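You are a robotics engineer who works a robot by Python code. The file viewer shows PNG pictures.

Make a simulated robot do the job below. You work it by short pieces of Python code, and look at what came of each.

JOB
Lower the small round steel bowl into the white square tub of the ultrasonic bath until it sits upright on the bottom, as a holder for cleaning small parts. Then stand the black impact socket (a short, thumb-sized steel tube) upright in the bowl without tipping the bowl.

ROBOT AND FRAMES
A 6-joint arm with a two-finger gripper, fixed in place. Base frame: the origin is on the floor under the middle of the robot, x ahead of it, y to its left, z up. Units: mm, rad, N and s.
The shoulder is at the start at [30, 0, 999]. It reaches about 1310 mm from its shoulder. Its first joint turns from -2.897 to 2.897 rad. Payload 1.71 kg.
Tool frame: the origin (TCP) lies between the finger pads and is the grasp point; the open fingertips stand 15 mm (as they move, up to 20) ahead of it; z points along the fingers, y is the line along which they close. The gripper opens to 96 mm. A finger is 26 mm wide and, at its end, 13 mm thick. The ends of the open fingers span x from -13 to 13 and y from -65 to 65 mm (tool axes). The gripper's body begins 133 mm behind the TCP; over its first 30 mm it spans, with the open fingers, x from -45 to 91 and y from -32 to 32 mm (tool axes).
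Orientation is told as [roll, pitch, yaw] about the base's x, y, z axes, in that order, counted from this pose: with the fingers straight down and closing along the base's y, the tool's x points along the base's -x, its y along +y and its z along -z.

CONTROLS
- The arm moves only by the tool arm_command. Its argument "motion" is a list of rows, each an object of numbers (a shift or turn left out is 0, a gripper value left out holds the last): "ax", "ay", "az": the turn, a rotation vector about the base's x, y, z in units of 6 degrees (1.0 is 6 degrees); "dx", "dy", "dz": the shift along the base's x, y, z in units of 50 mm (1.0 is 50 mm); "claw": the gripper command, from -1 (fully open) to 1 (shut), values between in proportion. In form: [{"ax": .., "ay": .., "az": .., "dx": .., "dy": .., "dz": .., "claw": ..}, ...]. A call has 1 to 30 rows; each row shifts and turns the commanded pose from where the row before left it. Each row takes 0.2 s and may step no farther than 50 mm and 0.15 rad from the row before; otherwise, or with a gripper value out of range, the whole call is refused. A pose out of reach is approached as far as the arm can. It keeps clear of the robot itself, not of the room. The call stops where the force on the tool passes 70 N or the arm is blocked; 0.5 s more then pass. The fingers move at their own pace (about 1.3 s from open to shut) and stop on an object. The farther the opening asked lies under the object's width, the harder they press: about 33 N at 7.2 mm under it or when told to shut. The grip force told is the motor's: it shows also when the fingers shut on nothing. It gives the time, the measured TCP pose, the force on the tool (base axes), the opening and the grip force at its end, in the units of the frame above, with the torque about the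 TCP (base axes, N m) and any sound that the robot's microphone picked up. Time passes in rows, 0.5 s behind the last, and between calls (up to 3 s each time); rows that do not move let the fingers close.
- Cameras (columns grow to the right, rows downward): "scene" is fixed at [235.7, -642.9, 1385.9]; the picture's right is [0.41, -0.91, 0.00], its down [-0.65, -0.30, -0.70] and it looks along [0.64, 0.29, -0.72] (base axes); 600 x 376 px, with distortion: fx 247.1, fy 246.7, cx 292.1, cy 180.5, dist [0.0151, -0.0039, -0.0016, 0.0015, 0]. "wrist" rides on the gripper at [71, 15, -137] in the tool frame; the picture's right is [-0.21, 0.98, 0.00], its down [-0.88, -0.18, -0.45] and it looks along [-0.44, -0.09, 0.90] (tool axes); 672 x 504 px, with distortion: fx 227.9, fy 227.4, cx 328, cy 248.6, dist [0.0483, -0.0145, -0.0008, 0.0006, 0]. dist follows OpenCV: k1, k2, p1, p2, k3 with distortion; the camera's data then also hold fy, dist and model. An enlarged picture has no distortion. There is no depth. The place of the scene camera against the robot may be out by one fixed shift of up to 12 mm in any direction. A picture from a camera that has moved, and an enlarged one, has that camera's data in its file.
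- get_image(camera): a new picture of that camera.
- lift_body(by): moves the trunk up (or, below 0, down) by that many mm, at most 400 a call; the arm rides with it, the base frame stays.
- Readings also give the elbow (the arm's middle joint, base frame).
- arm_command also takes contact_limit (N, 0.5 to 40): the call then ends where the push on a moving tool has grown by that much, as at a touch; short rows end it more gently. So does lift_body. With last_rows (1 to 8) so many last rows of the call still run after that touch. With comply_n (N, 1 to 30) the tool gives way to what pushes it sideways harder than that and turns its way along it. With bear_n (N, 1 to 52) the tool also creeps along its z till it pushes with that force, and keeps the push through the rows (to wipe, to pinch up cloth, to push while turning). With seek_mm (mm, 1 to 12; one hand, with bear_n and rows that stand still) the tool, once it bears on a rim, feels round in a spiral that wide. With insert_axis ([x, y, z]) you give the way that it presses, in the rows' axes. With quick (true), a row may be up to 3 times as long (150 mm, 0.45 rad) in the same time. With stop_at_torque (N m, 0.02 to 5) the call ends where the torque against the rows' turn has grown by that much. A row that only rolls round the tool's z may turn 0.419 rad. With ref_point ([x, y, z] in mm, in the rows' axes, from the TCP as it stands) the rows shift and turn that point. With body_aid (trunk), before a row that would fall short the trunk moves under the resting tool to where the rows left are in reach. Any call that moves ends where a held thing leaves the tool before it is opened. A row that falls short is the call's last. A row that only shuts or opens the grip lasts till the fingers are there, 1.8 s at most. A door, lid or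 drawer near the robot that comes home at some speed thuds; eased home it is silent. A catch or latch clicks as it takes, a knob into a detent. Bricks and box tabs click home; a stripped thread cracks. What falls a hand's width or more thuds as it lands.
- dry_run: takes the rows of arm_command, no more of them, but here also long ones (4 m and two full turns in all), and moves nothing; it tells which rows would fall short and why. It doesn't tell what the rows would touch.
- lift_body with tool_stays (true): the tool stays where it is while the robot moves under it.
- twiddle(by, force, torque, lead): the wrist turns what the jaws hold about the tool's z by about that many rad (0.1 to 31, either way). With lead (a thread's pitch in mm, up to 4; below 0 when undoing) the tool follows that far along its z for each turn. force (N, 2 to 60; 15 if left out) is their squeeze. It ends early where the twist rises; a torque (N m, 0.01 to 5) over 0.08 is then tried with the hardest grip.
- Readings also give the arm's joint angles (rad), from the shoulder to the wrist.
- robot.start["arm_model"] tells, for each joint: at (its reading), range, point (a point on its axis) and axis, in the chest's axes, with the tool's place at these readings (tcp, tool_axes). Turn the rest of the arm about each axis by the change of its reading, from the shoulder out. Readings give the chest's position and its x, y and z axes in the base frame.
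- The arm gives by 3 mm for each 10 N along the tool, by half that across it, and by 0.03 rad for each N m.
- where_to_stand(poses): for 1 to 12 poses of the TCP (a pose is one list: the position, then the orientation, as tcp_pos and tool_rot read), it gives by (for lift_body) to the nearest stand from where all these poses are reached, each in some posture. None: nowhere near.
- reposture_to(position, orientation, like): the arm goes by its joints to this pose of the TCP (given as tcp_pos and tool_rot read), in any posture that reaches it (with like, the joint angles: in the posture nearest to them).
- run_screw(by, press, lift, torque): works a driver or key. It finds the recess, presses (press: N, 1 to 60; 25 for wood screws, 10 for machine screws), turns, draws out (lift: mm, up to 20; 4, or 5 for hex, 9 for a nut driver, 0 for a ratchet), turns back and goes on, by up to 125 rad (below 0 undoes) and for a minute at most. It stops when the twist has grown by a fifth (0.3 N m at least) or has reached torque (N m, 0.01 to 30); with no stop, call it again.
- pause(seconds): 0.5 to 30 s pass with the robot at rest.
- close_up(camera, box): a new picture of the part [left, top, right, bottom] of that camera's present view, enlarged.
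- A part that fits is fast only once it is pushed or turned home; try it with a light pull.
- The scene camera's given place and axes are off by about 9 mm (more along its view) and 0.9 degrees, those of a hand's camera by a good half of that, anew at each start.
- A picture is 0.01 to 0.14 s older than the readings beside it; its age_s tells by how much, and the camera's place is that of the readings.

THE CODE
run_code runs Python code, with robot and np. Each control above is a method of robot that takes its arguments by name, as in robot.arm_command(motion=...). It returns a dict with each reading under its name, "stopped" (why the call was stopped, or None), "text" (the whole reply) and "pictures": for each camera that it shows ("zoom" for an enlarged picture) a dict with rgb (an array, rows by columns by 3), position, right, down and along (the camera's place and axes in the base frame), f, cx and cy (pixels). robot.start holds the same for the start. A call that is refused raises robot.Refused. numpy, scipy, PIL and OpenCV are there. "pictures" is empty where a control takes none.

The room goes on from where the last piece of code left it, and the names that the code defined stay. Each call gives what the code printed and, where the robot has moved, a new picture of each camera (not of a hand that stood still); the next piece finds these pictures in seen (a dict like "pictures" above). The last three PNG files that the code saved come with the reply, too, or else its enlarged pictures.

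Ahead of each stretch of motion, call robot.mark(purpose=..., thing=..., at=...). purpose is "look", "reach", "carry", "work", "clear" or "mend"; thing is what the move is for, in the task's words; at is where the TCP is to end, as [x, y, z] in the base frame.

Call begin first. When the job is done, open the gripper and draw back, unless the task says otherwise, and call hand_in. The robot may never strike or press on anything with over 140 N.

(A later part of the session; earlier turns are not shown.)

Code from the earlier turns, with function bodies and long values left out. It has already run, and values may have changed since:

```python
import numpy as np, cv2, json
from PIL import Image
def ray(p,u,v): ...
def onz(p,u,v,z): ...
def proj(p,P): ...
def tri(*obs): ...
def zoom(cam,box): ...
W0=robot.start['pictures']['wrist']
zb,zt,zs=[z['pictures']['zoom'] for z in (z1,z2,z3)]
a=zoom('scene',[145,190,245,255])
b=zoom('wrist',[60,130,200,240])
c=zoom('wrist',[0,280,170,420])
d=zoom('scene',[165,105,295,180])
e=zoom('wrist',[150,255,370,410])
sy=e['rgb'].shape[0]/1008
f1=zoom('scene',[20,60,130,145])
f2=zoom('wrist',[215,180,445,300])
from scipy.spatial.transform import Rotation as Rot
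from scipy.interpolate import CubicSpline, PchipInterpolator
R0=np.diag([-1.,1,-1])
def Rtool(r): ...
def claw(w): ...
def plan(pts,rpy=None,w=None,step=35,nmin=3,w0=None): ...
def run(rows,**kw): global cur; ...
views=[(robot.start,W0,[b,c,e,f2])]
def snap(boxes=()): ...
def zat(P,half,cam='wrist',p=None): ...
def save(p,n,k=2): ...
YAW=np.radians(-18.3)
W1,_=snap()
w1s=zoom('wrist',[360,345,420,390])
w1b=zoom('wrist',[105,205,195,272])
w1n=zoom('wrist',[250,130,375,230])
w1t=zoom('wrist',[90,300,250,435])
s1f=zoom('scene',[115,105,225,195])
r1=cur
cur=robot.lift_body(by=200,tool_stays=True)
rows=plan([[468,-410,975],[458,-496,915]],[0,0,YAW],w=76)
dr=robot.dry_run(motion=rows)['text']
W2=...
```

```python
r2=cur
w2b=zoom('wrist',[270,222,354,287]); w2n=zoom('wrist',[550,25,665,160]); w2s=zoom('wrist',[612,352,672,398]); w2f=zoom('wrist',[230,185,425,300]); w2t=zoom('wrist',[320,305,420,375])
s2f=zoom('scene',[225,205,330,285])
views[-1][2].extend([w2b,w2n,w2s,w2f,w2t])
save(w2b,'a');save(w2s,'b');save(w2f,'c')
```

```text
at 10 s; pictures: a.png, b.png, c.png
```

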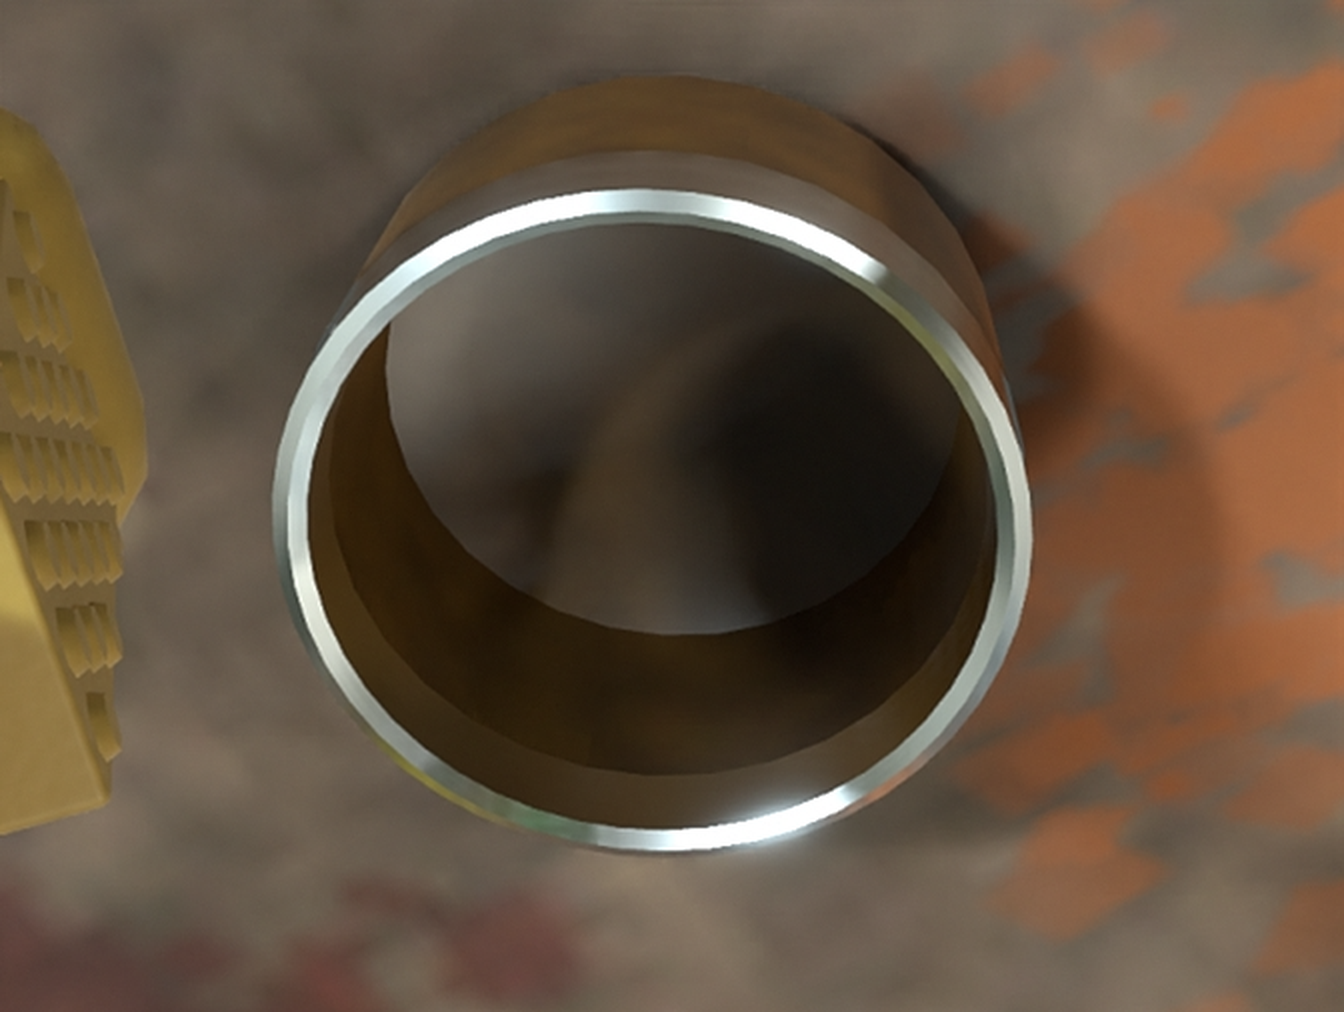

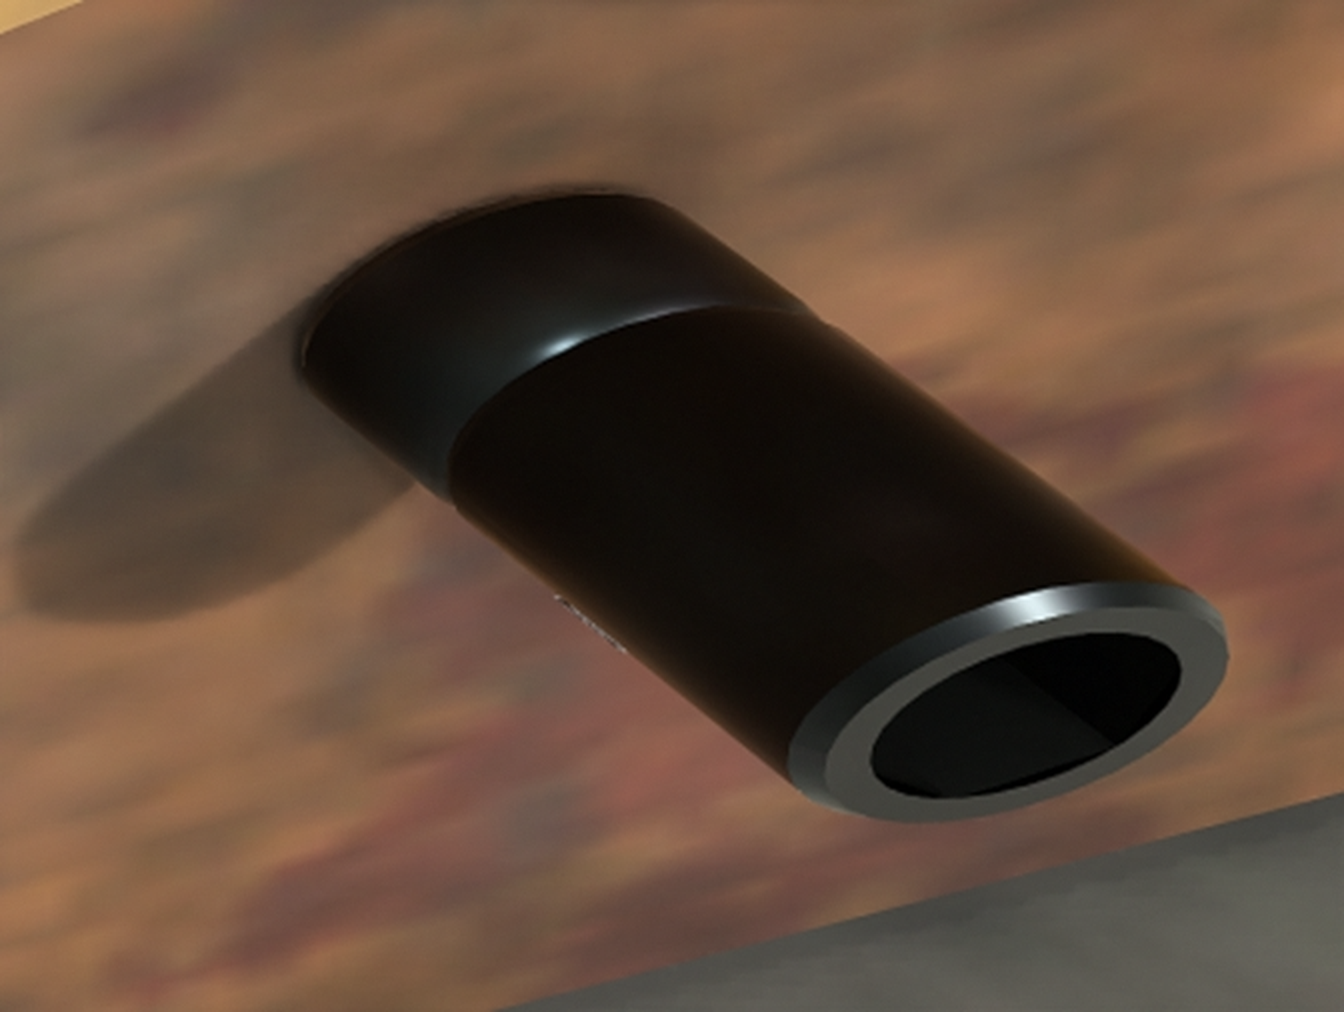

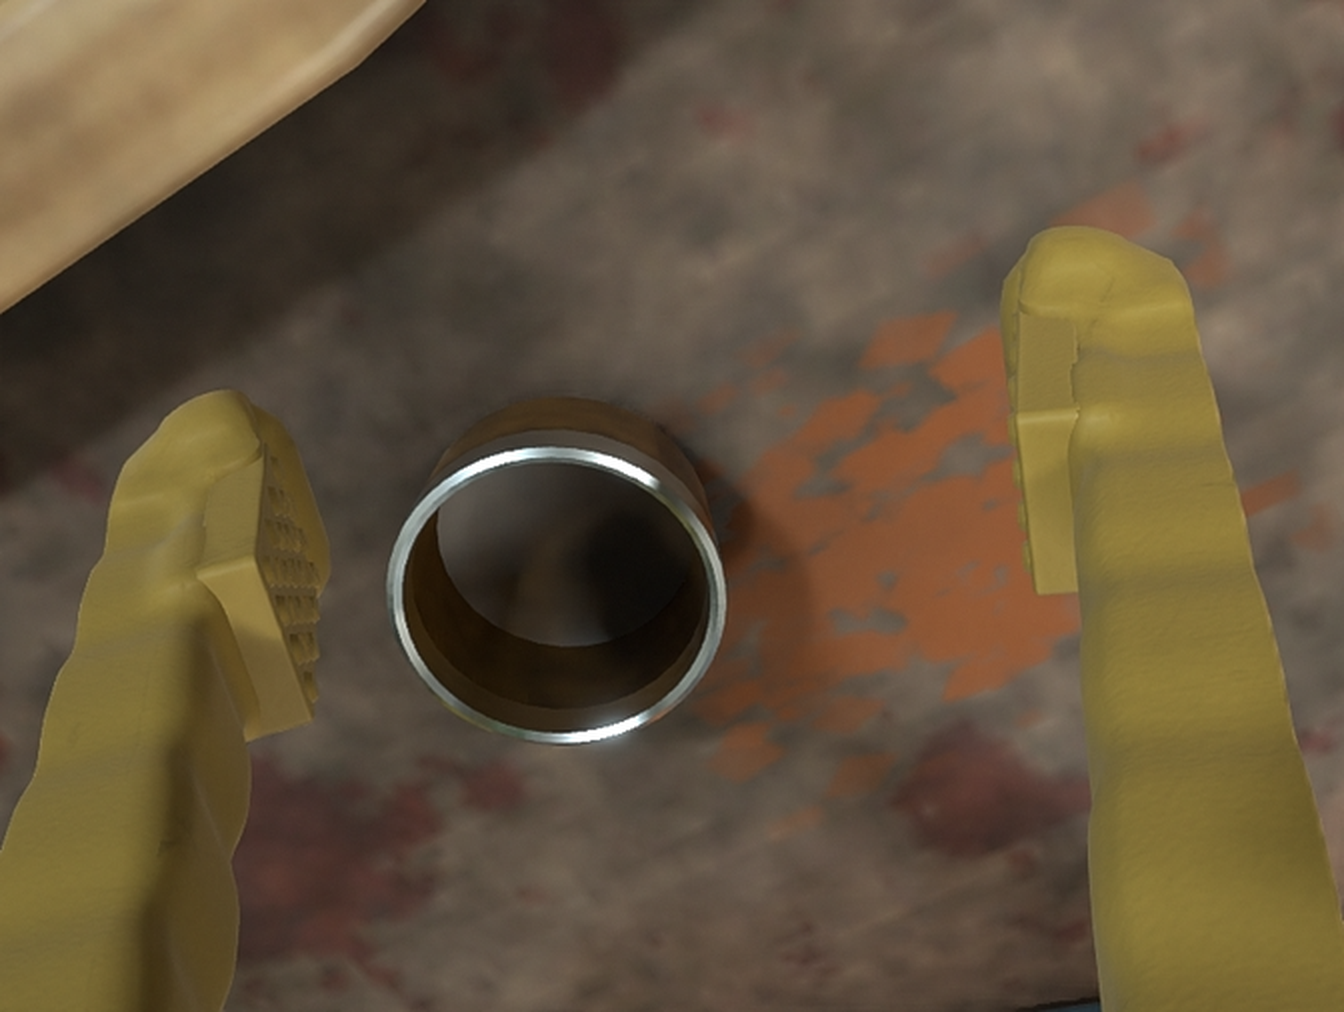

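```python
save(np.hstack([w1n['rgb'],w2n['rgb']]),'a',1);save(np.hstack([w1t['rgb'],w2t['rgb']]),'b',1);save(s2f,'c')
```

```text
at 10 s; pictures: a.png, b.png, c.png
```

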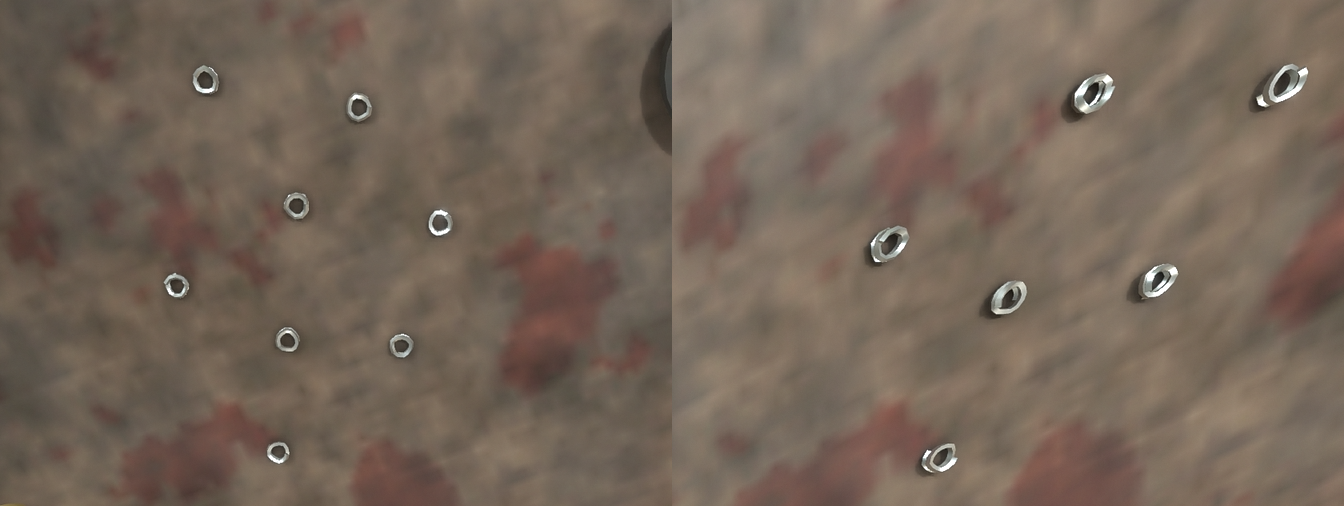

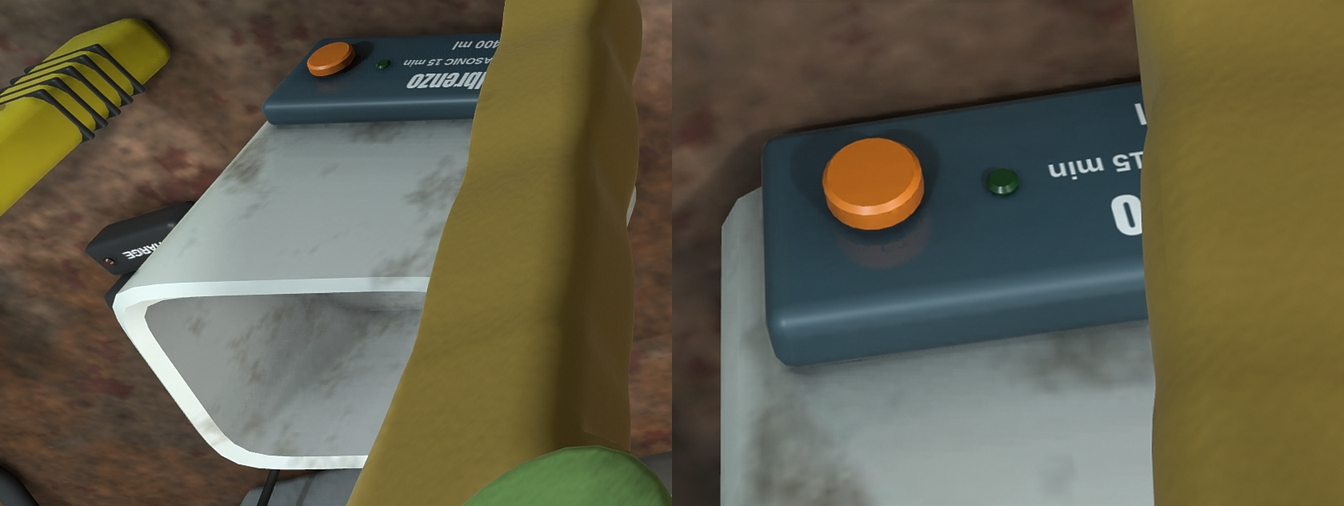

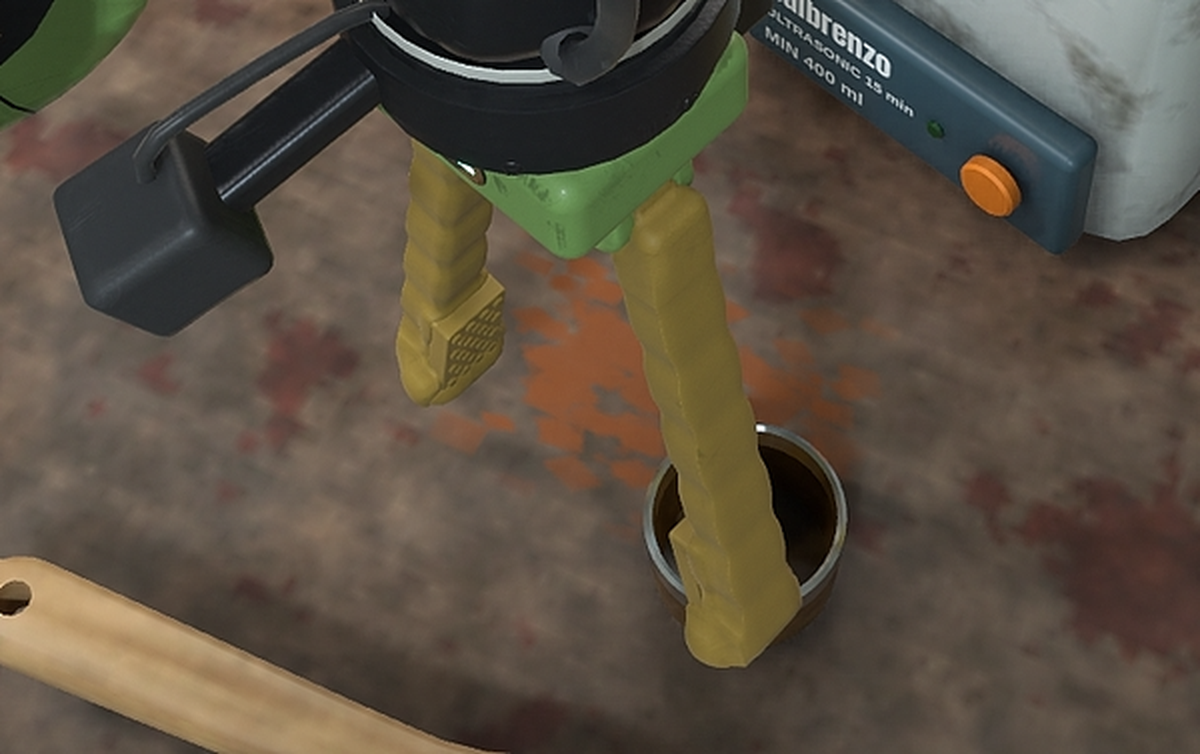

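```python
from scipy.optimize import least_squares
H=lambda p,u,v:(p,(u+0.5)/2-0.5,(v+0.5)/2-0.5)
PT={
'n1':[(a,243,302),(b,161,145),(w1n,206,80)],
'n2':[(a,214,240),(b,299,187),(w1n,359,107)],
'n3':[(a,281,230),(b,261,256),(w1n,297,206),(w2n,422,93)],
'n4':[(a,248,174),(b,388,288),(w1n,441,222),(w2n,612,84)],
'n5':[(a,362,247),(b,166,304),(w1n,177,286),(w2n,218,244)],
'n6':[(a,357,188),(b,273,361),(w1n,288,340),(w2n,337,298)],
'n7':[(a,323,146),(b,374,380),(w1n,402,346),(w2n,487,281)],
'n8':[(a,423,152),(b,283,451),(w1n,278,452),(w2n,268,458)],
'led':[(c,57,85),(w1t,383,63),(w2t,330,180),H(s2f,935,129)],
'btn':[H(s2f,987,187),(w1t,329,56),(w2t,200,173)],
'sock':[(zs,298,180),H(w1s,721,693),H(w2s,1027,715)],
'pk1':[H(d,735,334),(e,685/2,664*sy)],'pk2':[H(d,834,242),(e,736/2,795*sy)],
'pipe':[H(d,130,573),(e,415,112*sy),H(f2,420,670)],'box':[H(d,343,196),(e,434,686*sy)],
}
r0=robot.start
# pad corners: (key, sx, sy, reading, obs)
PAD=[(0,1,1,r0,H(f2,1030,433)),(0,-1,1,r0,H(f2,1043,590)),(0,1,-1,r0,H(f2,228,586)),(0,-1,-1,r0,H(f2,283,722)),
(0,1,1,r0,H(f1,517,487)),(0,-1,1,r0,H(f1,574,458)),(0,1,-1,r0,H(f1,714,552)),
(0,1,1,r1,H(s1f,420,437)),(0,-1,1,r1,H(s1f,479,407)),(0,1,-1,r1,H(s1f,628,564)),
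(1,1,1,r2,H(w2f,1018,418)),(1,-1,1,r2,H(w2f,1037,594)),(1,1,-1,r2,H(w2f,254,560)),(1,-1,-1,r2,H(w2f,311,720)),
(1,1,1,r2,H(s2f,449,334)),(1,-1,1,r2,H(s2f,504,289)),(1,1,-1,r2,H(s2f,670,534))]
CAL=np.zeros(12)
def fix(p,cal=None):
    cal=CAL if cal is None else cal
    k=cal[:6] if abs(p['position'][2]-1385.9)<0.01 else cal[6:]
    R=np.stack([p['right'],p['down'],p['along']],1)
    q=dict(p); q['position']=np.array(p['position'])+R@k[:3]
    R2=R@Rot.from_rotvec(np.radians(k[3:])).as_matrix()
    q['right'],q['down'],q['along']=R2.T
    return q
def perp(p,u,v,X):
    o,dv=ray(p,u,v); w=X-o; return w-dv*(w@dv)
def BA():
    names=list(PT); npad=max(x[0] for x in PAD)+1
    x0=np.r_[np.zeros(12),10,np.tile([45,-10],npad),np.concatenate([tri(*PT[n])[0] for n in names])]
    o=13+2*npad
    def res(x,verbose=False):
        cal=x[:12]; out=[cal/np.array([6,6,9,.55,.55,.55,3,3,4,.3,.3,.3])]
        zs_=[]
        for i,n in enumerate(names):
            X=x[o+3*i:o+3+3*i]
            rr=[perp(fix(p,cal),u,v,X) for p,u,v in PT[n]]
            out+= [r/0.5 for r in rr]
            if n[0]=='n': zs_.append(X[2])
            if verbose: print(n,X,[round(np.linalg.norm(r),2) for r in rr])
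        out.append((np.array(zs_)-np.mean(zs_))/0.3)
        for k,sx,sy_,r,(p,u,v) in PAD:
            X=np.array(r['tcp_pos'])+Rtool(r)@np.array([sx*x[12],sy_*x[13+2*k],x[14+2*k]])
            rr=perp(fix(p,cal),u,v,X); out.append(rr/(0.6 if p['position'][2]>1380 else 0.2))
            if verbose: print('pad',k,sx,sy_,rr)
        return np.concatenate(out)
    s=least_squares(res,x0,loss='soft_l1'); res(s.x,True)
    sd=np.sqrt(np.diag(np.linalg.inv(s.jac.T@s.jac)))
    print(s.x[:o]);print(sd[:o+3]); return s.x
X=BA(); CAL=X[:12]
```

```text
n1 [ 425.04 -245.15  821.76] [np.float64(0.3), np.float64(0.47), np.float64(0.1)]
n2 [ 444.91 -210.4   821.59] [np.float64(0.31), np.float64(0.38), np.float64(0.25)]
n3 [ 461.84 -235.12  821.68] [np.float64(0.15), np.float64(0.18), np.float64(0.49), np.float64(0.31)]
n4 [ 479.77 -199.9   821.67] [np.float64(0.24), np.float64(0.33), np.float64(0.23), np.float64(0.17)]
n5 [ 469.84 -275.25  821.76] [np.float64(0.1), np.float64(0.29), np.float64(0.41), np.float64(0.11)]
n6 [ 494.83 -252.18  821.65] [np.float64(0.28), np.float64(0.38), np.float64(0.36), np.float64(0.16)]
n7 [ 507.81 -221.95  821.67] [np.float64(0.07), np.float64(0.41), np.float64(0.47), np.float64(0.11)]
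n8 [ 524.92 -268.24  821.61] [np.float64(0.22), np.float64(0.14), np.float64(0.25), np.float64(0.11)]
led [ 610.03 -522.18  847.32] [np.float64(0.53), np.float64(0.04), np.float64(0.62), np.float64(0.59)]
btn [ 597.   -541.98  848.02] [np.float64(0.32), np.float64(0.38), np.float64(0.63)]
sock [ 890.74 -222.09  848.91] [np.float64(0.13), np.float64(0.27), np.float64(0.34)]
pk1 [ 872.49 -141.55  818.38] [np.float64(0.06), np.float64(0.06)]
pk2 [ 946.96 -145.37  819.02] [np.float64(0.24), np.float64(0.24)]
pipe [650.18 -21.91 824.06] [np.float64(0.34), np.float64(0.18), np.float64(0.27)]
box [788.44 -36.14 906.73] [np.float64(0.11), np.float64(0.11)]
pad 0 1 1 [ 0.55 -0.61  0.11]
pad 0 -1 1 [-0.04 -0.5  -0.12]
pad 0 1 -1 [-0.12 -0.52  0.19]
pad 0 -1 -1 [-0.28 -0.75  0.18]
pad 0 1 1 [0.34 0.01 0.31]
pad 0 -1 1 [ 0.53 -0.13  0.17]
pad 0 1 -1 [0.01 0.14 0.29]
pad 0 1 1 [-0.96 -0.94 -1.91]
pad 0 -1 1 [-0.48 -0.29 -0.74]
pad 0 1 -1 [-0.5  -0.06 -0.4 ]
pad 1 1 1 [0.1  0.44 0.05]
pad 1 -1 1 [0.19 0.47 0.09]
pad 1 1 -1 [-0.06  0.44 -0.24]
pad 1 -1 -1 [ 0.17  0.4  -0.15]
pad 1 1 1 [-0.16  0.1  -0.04]
pad 1 -1 1 [0.88 0.24 0.53]
pad 1 1 -1 [0.83 0.76 0.53]
[ -5.9   -5.66   9.77  -0.17  -0.34   0.3    3.06   7.75   2.75   0.01
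   0.13  -0.59   8.54  41.63 -13.52  33.45 -15.22]
[1.29 3.84 3.96 0.15 0.13 0.06 0.26 2.33 4.7  0.15 0.05 0.05 0.12 0.35
 5.26 0.31 5.29 0.63 0.43 5.24]
at 10 s; pictures: none, as the robot has not moved
```

```python
for r,p in ((r0,W0),(r0,f2),(r1,W1),(r1,w1n),(r2,W2),(r2,w2f)):
    R=Rtool(r); print(R.T@(p['position']-np.array(r['tcp_pos'])),(R.T@p['right']).round(4).tolist(),(R.T@p['along']).round(4).tolist(), R.T@(fix(p)['position']-np.array(r['tcp_pos'])))
def fitcirc(obs,x0,fixed={}):
    def res(x):
        x=x.copy()
        for k,v in fixed.items(): x[k]=v
        return [np.linalg.norm(onz(fix(p),u,v,x[2])[:2]-x[:2])-x[3] for p,u,v in obs]
    s=least_squares(res,np.array(x0,float)); x=s.x
    for k,v in fixed.items(): x[k]=v
    return x,np.abs(s.fun).max().round(2)
inner=[H(w2b,*q) for q in [(307,515),(998,530),(640,223),(665,828),(420,293),(880,287)]]+[H(w1b,*q) for q in [(320,400),(822,560),(480,269),(645,702)]]+[(zb,*q) for q in [(223,200),(370,195),(299,125),(293,265)]]
outer=[H(w2b,*q) for q in [(272,510),(1033,530),(665,855)]]+[H(w1b,*q) for q in [(293,400),(645,722)]]+[(zb,*q) for q in [(215,200),(379,195)]]
ci,er=fitcirc(inner,[460,-490,845,23]);print('inner rim',ci,er)
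print('outer',fitcirc(outer,[460,-490,845,25],{0:ci[0],1:ci[1],2:ci[2]}))
floor=[H(w2b,*q) for q in [(386,370),(680,635),(500,578),(900,545),(957,420)]]+[H(w1b,*q) for q in [(514,330),(650,538),(800,583),(560,455)]]+[(zb,300,165)]
print('floor',fitcirc(floor,[460,-490,820,22]),fitcirc(floor,[460,-490,820,22],{0:ci[0],1:ci[1]}))
base=[H(w2b,*q) for q in [(670,75),(480,128),(880,147)]]+[H(w1b,*q) for q in [(660,179),(975,450),(880,266)]]+[(zb,295,300)]
print('base',fitcirc(base,[460,-490,820,25],{0:ci[0],1:ci[1]}))
st=[H(w1s,*q) for q in [(628,697),(815,686),(725,634),(715,753)]]+[H(w2s,*q) for q in [(872,760),(1182,670),(1110,633),(945,798)]]
cs,er=fitcirc(st,[890,-222,849,9]);print('socket bore',cs,er)
sb=[H(w1s,*q) for q in [(660,323),(580,342),(740,350)]]+[H(w2s,*q) for q in [(590,194),(420,234),(330,300)]]+[(zs,302,232)]
for r_ in (11.5,12): print('socket base',fitcirc(sb,[890,-222,819,12],{0:cs[0],1:cs[1],3:r_}))
so=[H(w1s,587,697),H(w2s,788,770),H(w2s,1228,650),(zs,278,183),(zs,319,180)]
print('socket outer',fitcirc(so,[890,-222,819,12],{0:cs[0],1:cs[1],2:cs[2]-1}))
```

```text
[  71.92   15.31 -136.81] [-0.2085, 0.9781, 0.0009] [-0.4342, -0.0933, 0.896] [  63.3    16.6  -137.79]
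[  71.92   15.31 -136.81] [-0.2085, 0.9781, 0.0009] [-0.4342, -0.0933, 0.896] [  63.3    16.6  -137.79]
[  71.4    16.27 -136.61] [-0.2072, 0.9783, 0.0007] [-0.4371, -0.0932, 0.8945] [  62.78   17.57 -137.61]
[  71.4    16.27 -136.61] [-0.2072, 0.9783, 0.0007] [-0.4371, -0.0932, 0.8945] [  62.78   17.57 -137.61]
[  70.63   13.52 -138.01] [-0.2061, 0.9786, 0.0002] [-0.4329, -0.0913, 0.8968] [  62.01   14.83 -138.97]
[  70.63   13.52 -138.01] [-0.2061, 0.9786, 0.0002] [-0.4329, -0.0913, 0.8968] [  62.01   14.83 -138.97]
inner rim [ 465.62 -493.34  867.69   31.06] 22.83
outer (array([ 465.62, -493.34,  867.69,   33.51]), np.float64(22.26))
floor (array([ 475.7 , -517.98,  710.6 ,   93.76]), np.float64(13.41)) (array([ 465.62, -493.34,  730.14,  100.63]), np.float64(26.59))
base (array([ 465.62, -493.34,  824.28,   29.47]), np.float64(11.48))
socket bore [ 891.56 -222.01  848.49    8.41] 0.58
socket base (array([ 891.56, -222.01,  818.87,   11.5 ]), np.float64(0.72))
socket base (array([ 891.56, -222.01,  819.18,   12.  ]), np.float64(1.03))
socket outer (array([ 891.56, -222.01,  847.49,   12.06]), np.float64(0.25))
at 10 s; pictures: none, as the robot has not moved
```

```python
for p,u,v in inner: print(p['position'],p['f'],u,v,onz(fix(p),u,v,848))
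```

```text
[ 392.5 -460.8 1052.8] 1772.1 153.25 257.25 [ 476.81 -551.46  848.  ]
[ 392.5 -460.8 1052.8] 1772.1 498.75 264.75 [ 499.99 -512.32  848.  ]
[ 392.5 -460.8 1052.8] 1772.1 319.75 111.25 [ 469.65 -521.47  848.  ]
[ 392.5 -460.8 1052.8] 1772.1 332.25 413.75 [ 509.21 -543.53  848.  ]
[ 392.5 -460.8 1052.8] 1772.1 209.75 146.25 [ 466.95 -536.24  848.  ]
[ 392.5 -460.8 1052.8] 1772.1 439.75 143.25 [ 480.91 -510.44  848.  ]
[ 421.3 -188.  1152.3] 1742.7 159.75 199.75 [ 448.3  -500.47  848.  ]
[ 421.3 -188.  1152.3] 1742.7 410.75 279.75 [ 478.76 -466.75  848.  ]
[ 421.3 -188.  1152.3] 1742.7 239.75 134.25 [ 442.99 -477.07  848.  ]
[ 421.3 -188.  1152.3] 1742.7 322.25 350.75 [ 485.39 -493.34  848.  ]
[ 235.7 -642.9 1385.9] 1862.6 223 200 [ 452.71 -464.11  848.  ]
[ 235.7 -642.9 1385.9] 1862.6 370 195 [ 472.52 -504.12  848.  ]
[ 235.7 -642.9 1385.9] 1862.6 299 125 [ 484.28 -473.78  848.  ]
[ 235.7 -642.9 1385.9] 1862.6 293 265 [ 443.38 -492.88  848.  ]
at 10 s; pictures: none, as the robot has not moved
```

```python
for p in (W2,w2b,w2f,w2n,w2s,w2t): print({k:v for k,v in p.items() if k!='rgb'},p['rgb'].shape)
print(onz(fix(W2),311,254,848),onz(fix(w2f),279,297,848),onz(fix(w2b),326,260,848))
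w2c=zoom('wrist',[270,222,354,287]); print({k:v for k,v in w2c.items() if k!='rgb'})
```

```text
{'position': array([ 392.5, -460.8, 1052.8]), 'right': array([0.5 , 0.87, 0.  ]), 'down': array([ 0.78, -0.45,  0.45]), 'along': array([ 0.39, -0.22, -0.9 ]), 'f': 227.9, 'cx': 328.0, 'cy': 248.6, 'fy': 227.4, 'dist': array([ 0.05, -0.01, -0.  ,  0.  ,  0.  ]), 'model': 'radial', 'age_s': 0.057} (504, 672, 3)
{'position': array([ 392.5, -460.8, 1052.8]), 'right': array([0.5 , 0.87, 0.  ]), 'down': array([ 0.78, -0.45,  0.45]), 'along': array([ 0.39, -0.22, -0.9 ]), 'f': 1772.1, 'cx': 460.0, 'cy': 206.9, 'age_s': 0.057} (506, 672, 3)
{'position': array([ 392.5, -460.8, 1052.8]), 'right': array([0.5 , 0.87, 0.  ]), 'down': array([ 0.78, -0.45,  0.45]), 'along': array([ 0.39, -0.22, -0.9 ]), 'f': 791.6, 'cx': 337.8, 'cy': 273.6, 'age_s': 0.057} (506, 672, 3)
{'position': array([ 392.5, -460.8, 1052.8]), 'right': array([0.5 , 0.87, 0.  ]), 'down': array([ 0.78, -0.45,  0.45]), 'along': array([ 0.39, -0.22, -0.9 ]), 'f': 852.9, 'cx': -652.0, 'cy': 823.6, 'age_s': 0.057} (506, 672, 3)
{'position': array([ 392.5, -460.8, 1052.8]), 'right': array([0.5 , 0.87, 0.  ]), 'down': array([ 0.78, -0.45,  0.45]), 'along': array([ 0.39, -0.22, -0.9 ]), 'f': 2501.0, 'cx': -2992.1, 'cy': -1095.4, 'age_s': 0.057} (506, 672, 3)
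{'position': array([ 392.5, -460.8, 1052.8]), 'right': array([0.5 , 0.87, 0.  ]), 'down': array([ 0.78, -0.45,  0.45]), 'along': array([ 0.39, -0.22, -0.9 ]), 'f': 1546.2, 'cx': 54.2, 'cy': -361.9, 'age_s': 0.057} (506, 672, 3)
[ 486.98 -530.77  848.  ] [ 488.32 -531.5   848.  ] [ 488.26 -531.83  848.  ]
{'position': array([ 392.5, -460.8, 1052.8]), 'right': array([0.5 , 0.87, 0.  ]), 'down': array([ 0.78, -0.45,  0.45]), 'along': array([ 0.39, -0.22, -0.9 ]), 'f': 1772.1, 'cx': 460.0, 'cy': 206.9, 'age_s': 0.057}
at 10 s; pictures: 043_zoom.png
```

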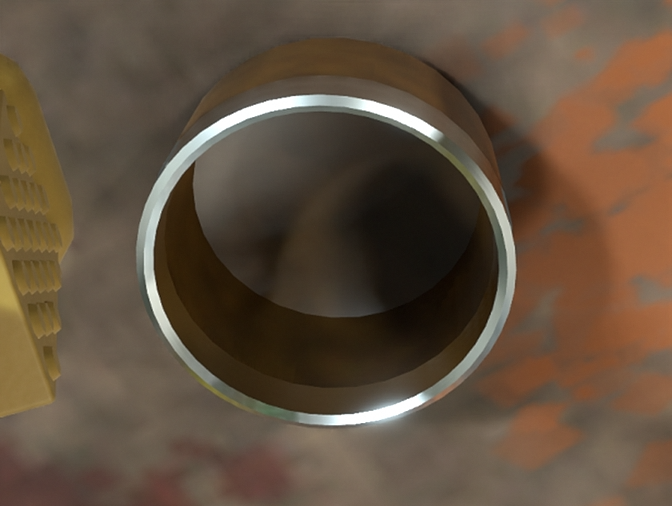

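```python
old=lambda L:[o for o in L if o[0] is not w2b]; new=lambda L:[o for o in L if o[0] is w2b]
ci,er=fitcirc(old(inner),[460,-490,845,23]);print('old inner rim',ci,er)
print('outer',fitcirc(old(outer),[460,-490,845,25],{0:ci[0],1:ci[1],2:ci[2]}))
print('floor',fitcirc(old(floor),[460,-490,820,22],{0:ci[0],1:ci[1]}))
print('base',fitcirc(old(base),[460,-490,820,25],{0:ci[0],1:ci[1]}))
s2in=[H(s2f,653,520),H(s2f,838,520),H(s2f,765,433)]
cn,er=fitcirc(new(inner)+s2in,[488,-530,845,23]);print('new inner rim',cn,er)
cn,er=fitcirc(new(inner),[488,-530,845,23],{2:ci[2]});print('new inner rim',cn,er)
print('outer',fitcirc(new(outer),[460,-490,845,25],{0:cn[0],1:cn[1],2:cn[2]}))
print('floor',fitcirc(new(floor),[460,-490,820,22],{0:cn[0],1:cn[1]}))
print('base',fitcirc(new(base),[460,-490,820,25],{0:cn[0],1:cn[1]}))
print('uncalibrated',onz(w2b,326,261,848))
# pads in a fixed tool frame
CP=np.array([71,15,-137.]); CR=np.array([[-0.2073,0.9783,0.0],[0,0,0],[-0.4357,-0.0923,0.8954]]); CR[1]=np.cross(CR[2],CR[0])
def intool(p):
    q=dict(p); q['position']=CP; q['right'],q['down'],q['along']=CR; return q
for k,sx,sy_,r,(p,u,v) in PAD:
    if p['position'][2]<1380: print(k,sx,sy_,onz(intool(p),u,v,-10),onz(intool(p),u,v,-5),onz(fix(intool(p)),u,v,-10))
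```

```text
old inner rim [ 464.08 -483.71  848.56   22.57] 0.49
outer (array([ 464.08, -483.71,  848.56,   25.06]), np.float64(0.29))
floor (array([ 464.08, -483.71,  826.08,   20.56]), np.float64(0.27))
base (array([ 464.08, -483.71,  824.06,   22.76]), np.float64(0.15))
new inner rim [ 477.96 -524.45  870.55   20.13] 3.44
new inner rim [ 489.12 -532.05  848.56   22.77] 0.55
outer (array([ 489.12, -532.05,  848.56,   24.99]), np.float64(0.19))
floor (array([ 489.12, -532.05,  826.38,   20.42]), np.float64(0.34))
base (array([ 489.12, -532.05,  826.12,   23.66]), np.float64(0.15))
uncalibrated [ 478.91 -530.6   848.  ]
0 1 1 [ 15.06  41.09 -10.  ] [12.85 42.12 -5.  ] [  6.4   42.84 -10.  ]
0 -1 1 [ -3.18  40.88 -10.  ] [-6.1  41.89 -5.  ] [-11.97  42.81 -10.  ]
0 1 -1 [ 15.29 -43.99 -10.  ] [ 13.1  -46.31  -5.  ] [  5.66 -42.93 -10.  ]
0 -1 -1 [ -2.33 -43.94 -10.  ] [ -5.22 -46.26  -5.  ] [-12.11 -42.69 -10.  ]
1 1 1 [ 15.3   33.29 -10.  ] [13.11 34.01 -5.  ] [  6.55  34.98 -10.  ]
1 -1 1 [ -2.2   33.03 -10.  ] [-5.08 33.74 -5.  ] [-11.07  34.9  -10.  ]
1 1 -1 [ 15.86 -35.49 -10.  ] [ 13.69 -37.47  -5.  ] [  6.33 -34.35 -10.  ]
1 -1 -1 [ -1.46 -35.7  -10.  ] [ -4.31 -37.7   -5.  ] [-11.14 -34.38 -10.  ]
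at 10 s; pictures: none, as the robot has not moved
```

```python
for p,u,v in s2in: print(onz(fix(p),u,v,848.5))
for z in (5,10,15): print(z,[onz(intool(f2),u/2,v/2,z) for u,v in [(1187,318),(108,510),(1090,272),(200,445)]])
def iswrist(p): return abs(p['position'][2]-1385.9)>0.01
def vkey(p): return tuple(np.round(p['position'],1))
def toolfromcam(p):
    R=np.stack([p['right'],p['down'],p['along']],1)@CR
    return np.array(p['position'])-R@CP,R
def BA2(verbose=True):
    names=list(PT); npad=max(x[0] for x in PAD)+1
    keys=[vkey(v[1]) for v in views]; nv=len(keys)
    x0=np.r_[np.zeros(12),9,np.tile([40,-10],npad),np.zeros(6*nv),np.concatenate([tri(*PT[n])[0] for n in names])]
    o1=13+2*npad; o=o1+6*nv
    def adj(p,x):
        if not iswrist(p): return p
        i=keys.index(vkey(p)); k=x[o1+6*i:o1+6*i+6]
        t,_=toolfromcam(p); dR=Rot.from_rotvec(k[3:]/1000).as_matrix()
        q=dict(p); q['position']=t+k[:3]+dR@(p['position']-t)
        for n in ('right','down','along'): q[n]=dR@p[n]
        return q
    def res(x,verbose=False):
        cal=x[:12]; out=[cal/np.array([6,6,9,.55,.55,.55,3,3,4,.3,.3,.3]), x[o1:o]/np.tile([.4,.4,.4,1.5,1.5,1.5],nv)]
        zs_=[]
        for i,n in enumerate(names):
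            X=x[o+3*i:o+3+3*i]
            rr=[perp(fix(adj(p,x),cal),u,v,X) for p,u,v in PT[n]]
            out+= [r/0.3 for r in rr]
            if n[0]=='n': zs_.append(X[2])
            if verbose: print(n,X,np.array([np.linalg.norm(r) for r in rr]))
        out.append((np.array(zs_)-np.mean(zs_))/0.3)
        for k,sx,sy_,r,(p,u,v) in PAD:
            i=[j for j,vv in enumerate(views) if vv[0] is r][0]
            t,R=toolfromcam(adj(views[i][1],x))
            X=t+R@np.array([sx*x[12],sy_*x[13+2*k],x[14+2*k]])
            rr=perp(fix(adj(p,x),cal),u,v,X); out.append(rr/(0.15 if iswrist(p) else 0.4))
            if verbose: print('pad',k,sx,sy_,rr)
        return np.concatenate(out)
    s=least_squares(res,x0,loss='soft_l1'); res(s.x,verbose)
    sd=np.sqrt(np.diag(np.linalg.inv(s.jac.T@s.jac)))
    print(s.x[:o]);print(sd[:o1]); return s.x,(lambda p: fix(adj(p,s.x),s.x[:12]))
for v in views: print(v[0]['tcp_pos'],toolfromcam(v[1])[0],Rot.from_matrix(toolfromcam(v[1])[1]@R0).as_euler('xyz')*1000)
X,FX=BA2(); CAL=X[:12]
print(onz(FX(w2b),326,260,848.5))
```

```text
[ 472.76 -500.92  848.5 ]
[ 491.31 -542.05  848.5 ]
[ 505.14 -516.4   848.5 ]
5 [array([18.2 , 62.02,  5.  ]), array([ 20.95, -61.06,   5.  ]), array([25.45, 52.09,  5.  ]), array([ 26.39, -47.76,   5.  ])]
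10 [array([16.35, 63.68, 10.  ]), array([ 19.19, -63.74,  10.  ]), array([23.85, 53.4 , 10.  ]), array([ 24.82, -49.97,  10.  ])]
15 [array([14.49, 65.33, 15.  ]), array([ 17.42, -66.42,  15.  ]), array([22.25, 54.71, 15.  ]), array([ 23.24, -52.18,  15.  ])]
[519.0, 76.7, 1038.7] [ 517.86   76.85 1038.41] [ 0.44  2.55 -0.21]
[489.6, -215.5, 1015.9] [ 489.6  -214.36 1015.64] [  -1.1    -4.57 -159.86]
[455.9, -495.6, 915.0] [ 455.44 -496.84  915.77] [   0.48    0.2  -312.8 ]
n1 [ 424.72 -245.63  820.17] [0.16 0.07 0.07]
n2 [ 444.69 -210.86  819.9 ] [0.26 0.07 0.15]
n3 [ 461.74 -235.7   820.06] [0.19 0.09 0.2  0.12]
n4 [ 479.73 -200.47  820.06] [0.15 0.11 0.07 0.1 ]
n5 [ 469.69 -275.9   820.25] [0.19 0.18 0.18 0.06]
n6 [ 494.76 -252.82  820.11] [0.23 0.23 0.17 0.13]
n7 [ 507.81 -222.58  820.17] [0.13 0.23 0.21 0.13]
n8 [ 524.92 -268.95  820.15] [0.16 0.14 0.06 0.04]
led [ 610.01 -523.65  846.43] [0.2  0.19 0.26 0.18]
btn [ 597.16 -543.6   846.9 ] [0.23 0.11 0.39]
sock [ 892.43 -222.87  848.89] [0.19 0.1  0.16]
pk1 [ 873.43 -143.01  819.01] [0.01 0.01]
pk2 [ 948.09 -147.    820.03] [0.33 0.33]
pipe [650.69 -22.7  823.6 ] [0.17 0.16 0.22]
box [788.63 -37.23 907.23] [0.1 0.1]
pad 0 1 1 [0.41 0.03 0.19]
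pad 0 -1 1 [-0.05  0.12 -0.  ]
pad 0 1 -1 [-0.04  0.06 -0.05]
pad 0 -1 -1 [-0.03 -0.06  0.01]
pad 0 1 1 [ 0.19 -0.03  0.09]
pad 0 -1 1 [ 0.54 -0.25 -0.09]
pad 0 1 -1 [-0.18  0.1   0.05]
pad 0 1 1 [-0.7  -0.6  -1.27]
pad 0 -1 1 [-0.13 -0.   -0.1 ]
pad 0 1 -1 [-0.07  0.47  0.45]
pad 1 1 1 [-0.03 -0.06 -0.01]
pad 1 -1 1 [-0.02  0.03 -0.01]
pad 1 1 -1 [-0.11 -0.06 -0.  ]
pad 1 -1 -1 [0.03 0.01 0.01]
pad 1 1 1 [-0.55 -0.14 -0.32]
pad 1 -1 1 [ 0.53 -0.02  0.27]
pad 1 1 -1 [ 0.46 -0.05  0.19]
[ -7.19  -3.29   6.35  -0.01  -0.11   0.22   2.28   5.65   3.07  -0.34
   0.14  -0.46   8.66  41.58 -13.    34.04 -11.5    0.22  -0.02  -0.08
   0.42  -0.37   0.5   -0.15  -0.02   0.26   0.98   1.86   1.64  -0.06
   0.02  -0.15  -1.63  -1.04  -0.49]
[1.34 3.71 3.77 0.17 0.14 0.08 0.24 2.27 4.51 0.2  0.09 0.07 0.07 0.16
 5.05 0.14 5.05]
[ 486.91 -531.94  848.5 ]
at 10 s; pictures: none, as the robot has not moved
```

```python
print(s2f['age_s'],w2b['age_s'])
cur=robot.pause(seconds=1.0); print(cur['text'])
W3=robot.get_image(camera='wrist')['pictures']['wrist']; S3=robot.get_image(camera='scene')['pictures']['scene']
s3f=zoom('scene',[225,205,330,285]); w3f=zoom('wrist',[230,185,425,300])
print(W3['position'],W3['age_s'],s3f['age_s'])
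save(W3,'a',1);save(w3f,'b');save(s3f,'c')
```

```text
0.12 0.057
clock: 10.5
tcp_pos: [455.9, -495.4, 915.2]
tool_rot: [-0.001, -0.003, -0.314]
force: [0.4, 1.3, -0.4]
mean force: [0.09, 0.02, 0.31]
ft_torque: [0.03, 0.01, 0.0]
grip_width: 76.0
grasp_force: 0.1
joint angles: [0.883, 0.698, 0.0, 2.642, 0.012, 1.559, -0.569]
elbow: [233.9, -248.0, 1579.3]
trunk travel left (down, up): [-366.0, 24.0]
chest position: [17.9, -0.8, 1196.7]
chest axes: [[0.9999, 0.0, -0.0157], [0.0, 1.0, 0.0001], [0.0157, -0.0001, 0.9999]]
[ 392.6 -460.6 1052.9] 0.054 0.117
at 11 s; pictures: scene, wrist, a.png, b.png, c.png
```

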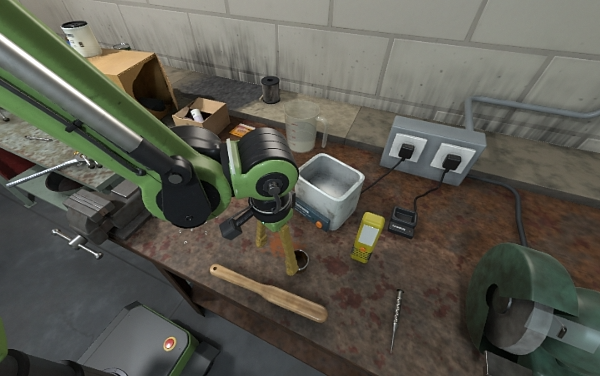

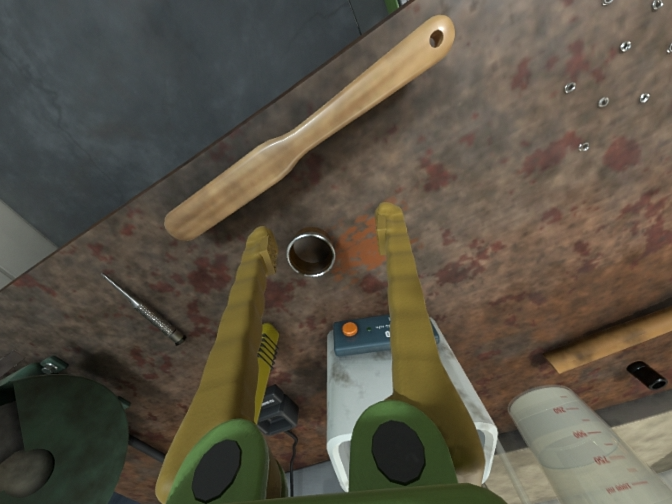

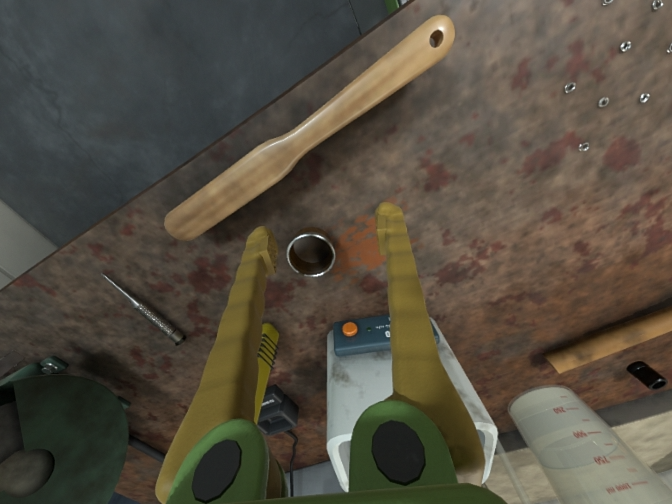

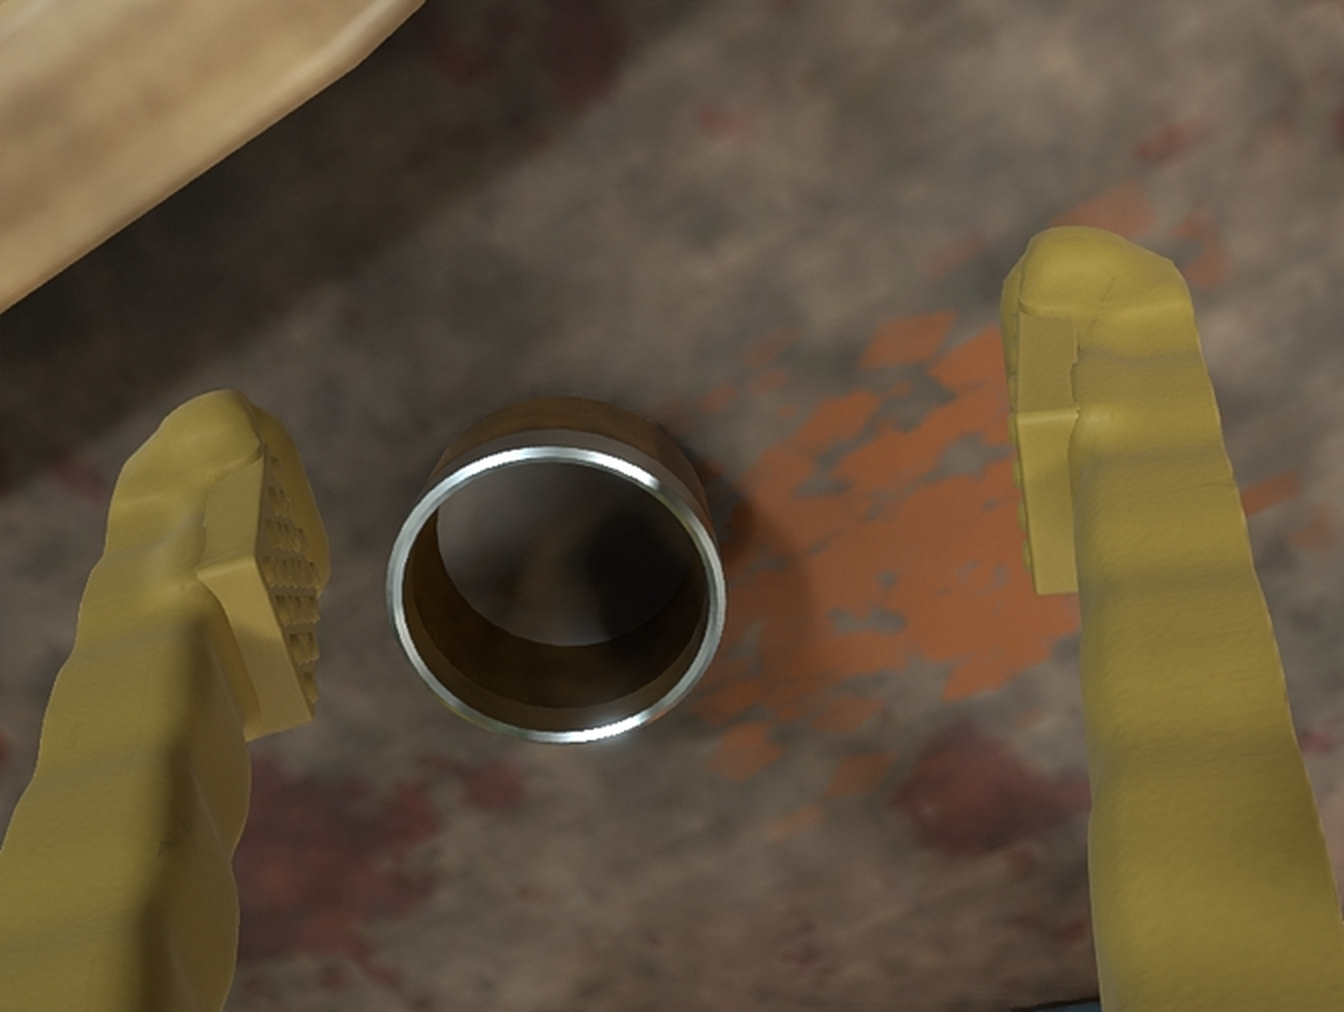

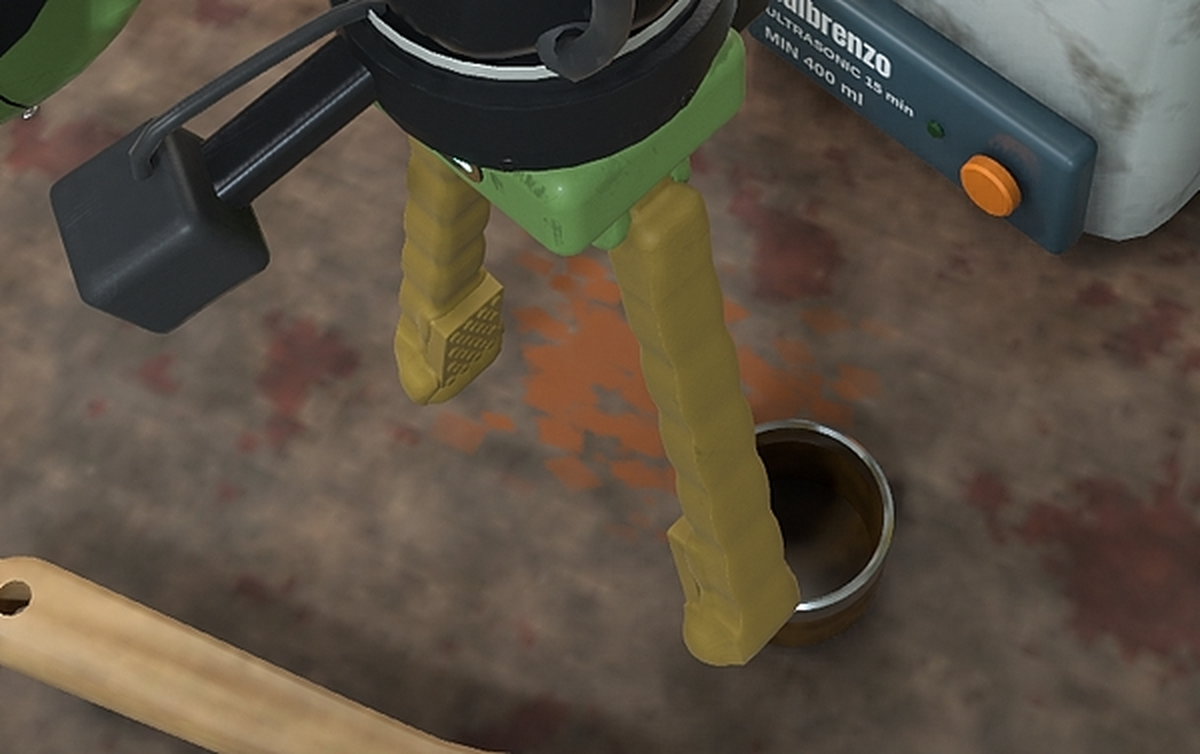

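```python
r3=cur; views.append((r3,W3,[w3f]))
print([onz(fix(s3f),u/2,v/2,848.5) for u,v in [(885,515),(797,428)]], onz(fix(w3f),278.5,297,848.5))
robot.mark(purpose='reach',thing='small round steel bowl',at=[487,-532,843])
run(plan([[487,-532,882]],[0,0,YAW],step=20))
r4=cur; W4,(w4f,)=snap([[230,175,425,310]]); s4f=zoom('scene',[245,210,335,285])
save(w4f,'b');save(s4f,'c')
```

```text
[array([ 496.1 , -554.13,  848.5 ]), array([ 508.65, -525.23,  848.5 ])] [ 487.05 -531.66  848.5 ]
clock: 12.0
tcp_pos: [487.8, -531.5, 881.5]
tool_rot: [-0.002, 0.004, -0.322]
force: [0.3, -0.4, -0.7]
ft_torque: [-0.01, -0.02, 0.02]
grip_width: 76.0
grasp_force: 0.1
joint angles: [0.878, 0.81, 0.0, 2.621, 0.01, 1.562, -0.555]
elbow: [260.0, -278.0, 1541.8]
joints allow a turn about the tool's z of: [3.491, -2.443]
trunk travel left (down, up): [-366.0, 24.0]
chest position: [17.9, -0.8, 1196.7]
chest axes: [[0.9999, 0.0, -0.0157], [0.0, 1.0, 0.0001], [0.0157, -0.0001, 0.9999]]
at 12 s; pictures: scene, wrist, b.png, c.png
```

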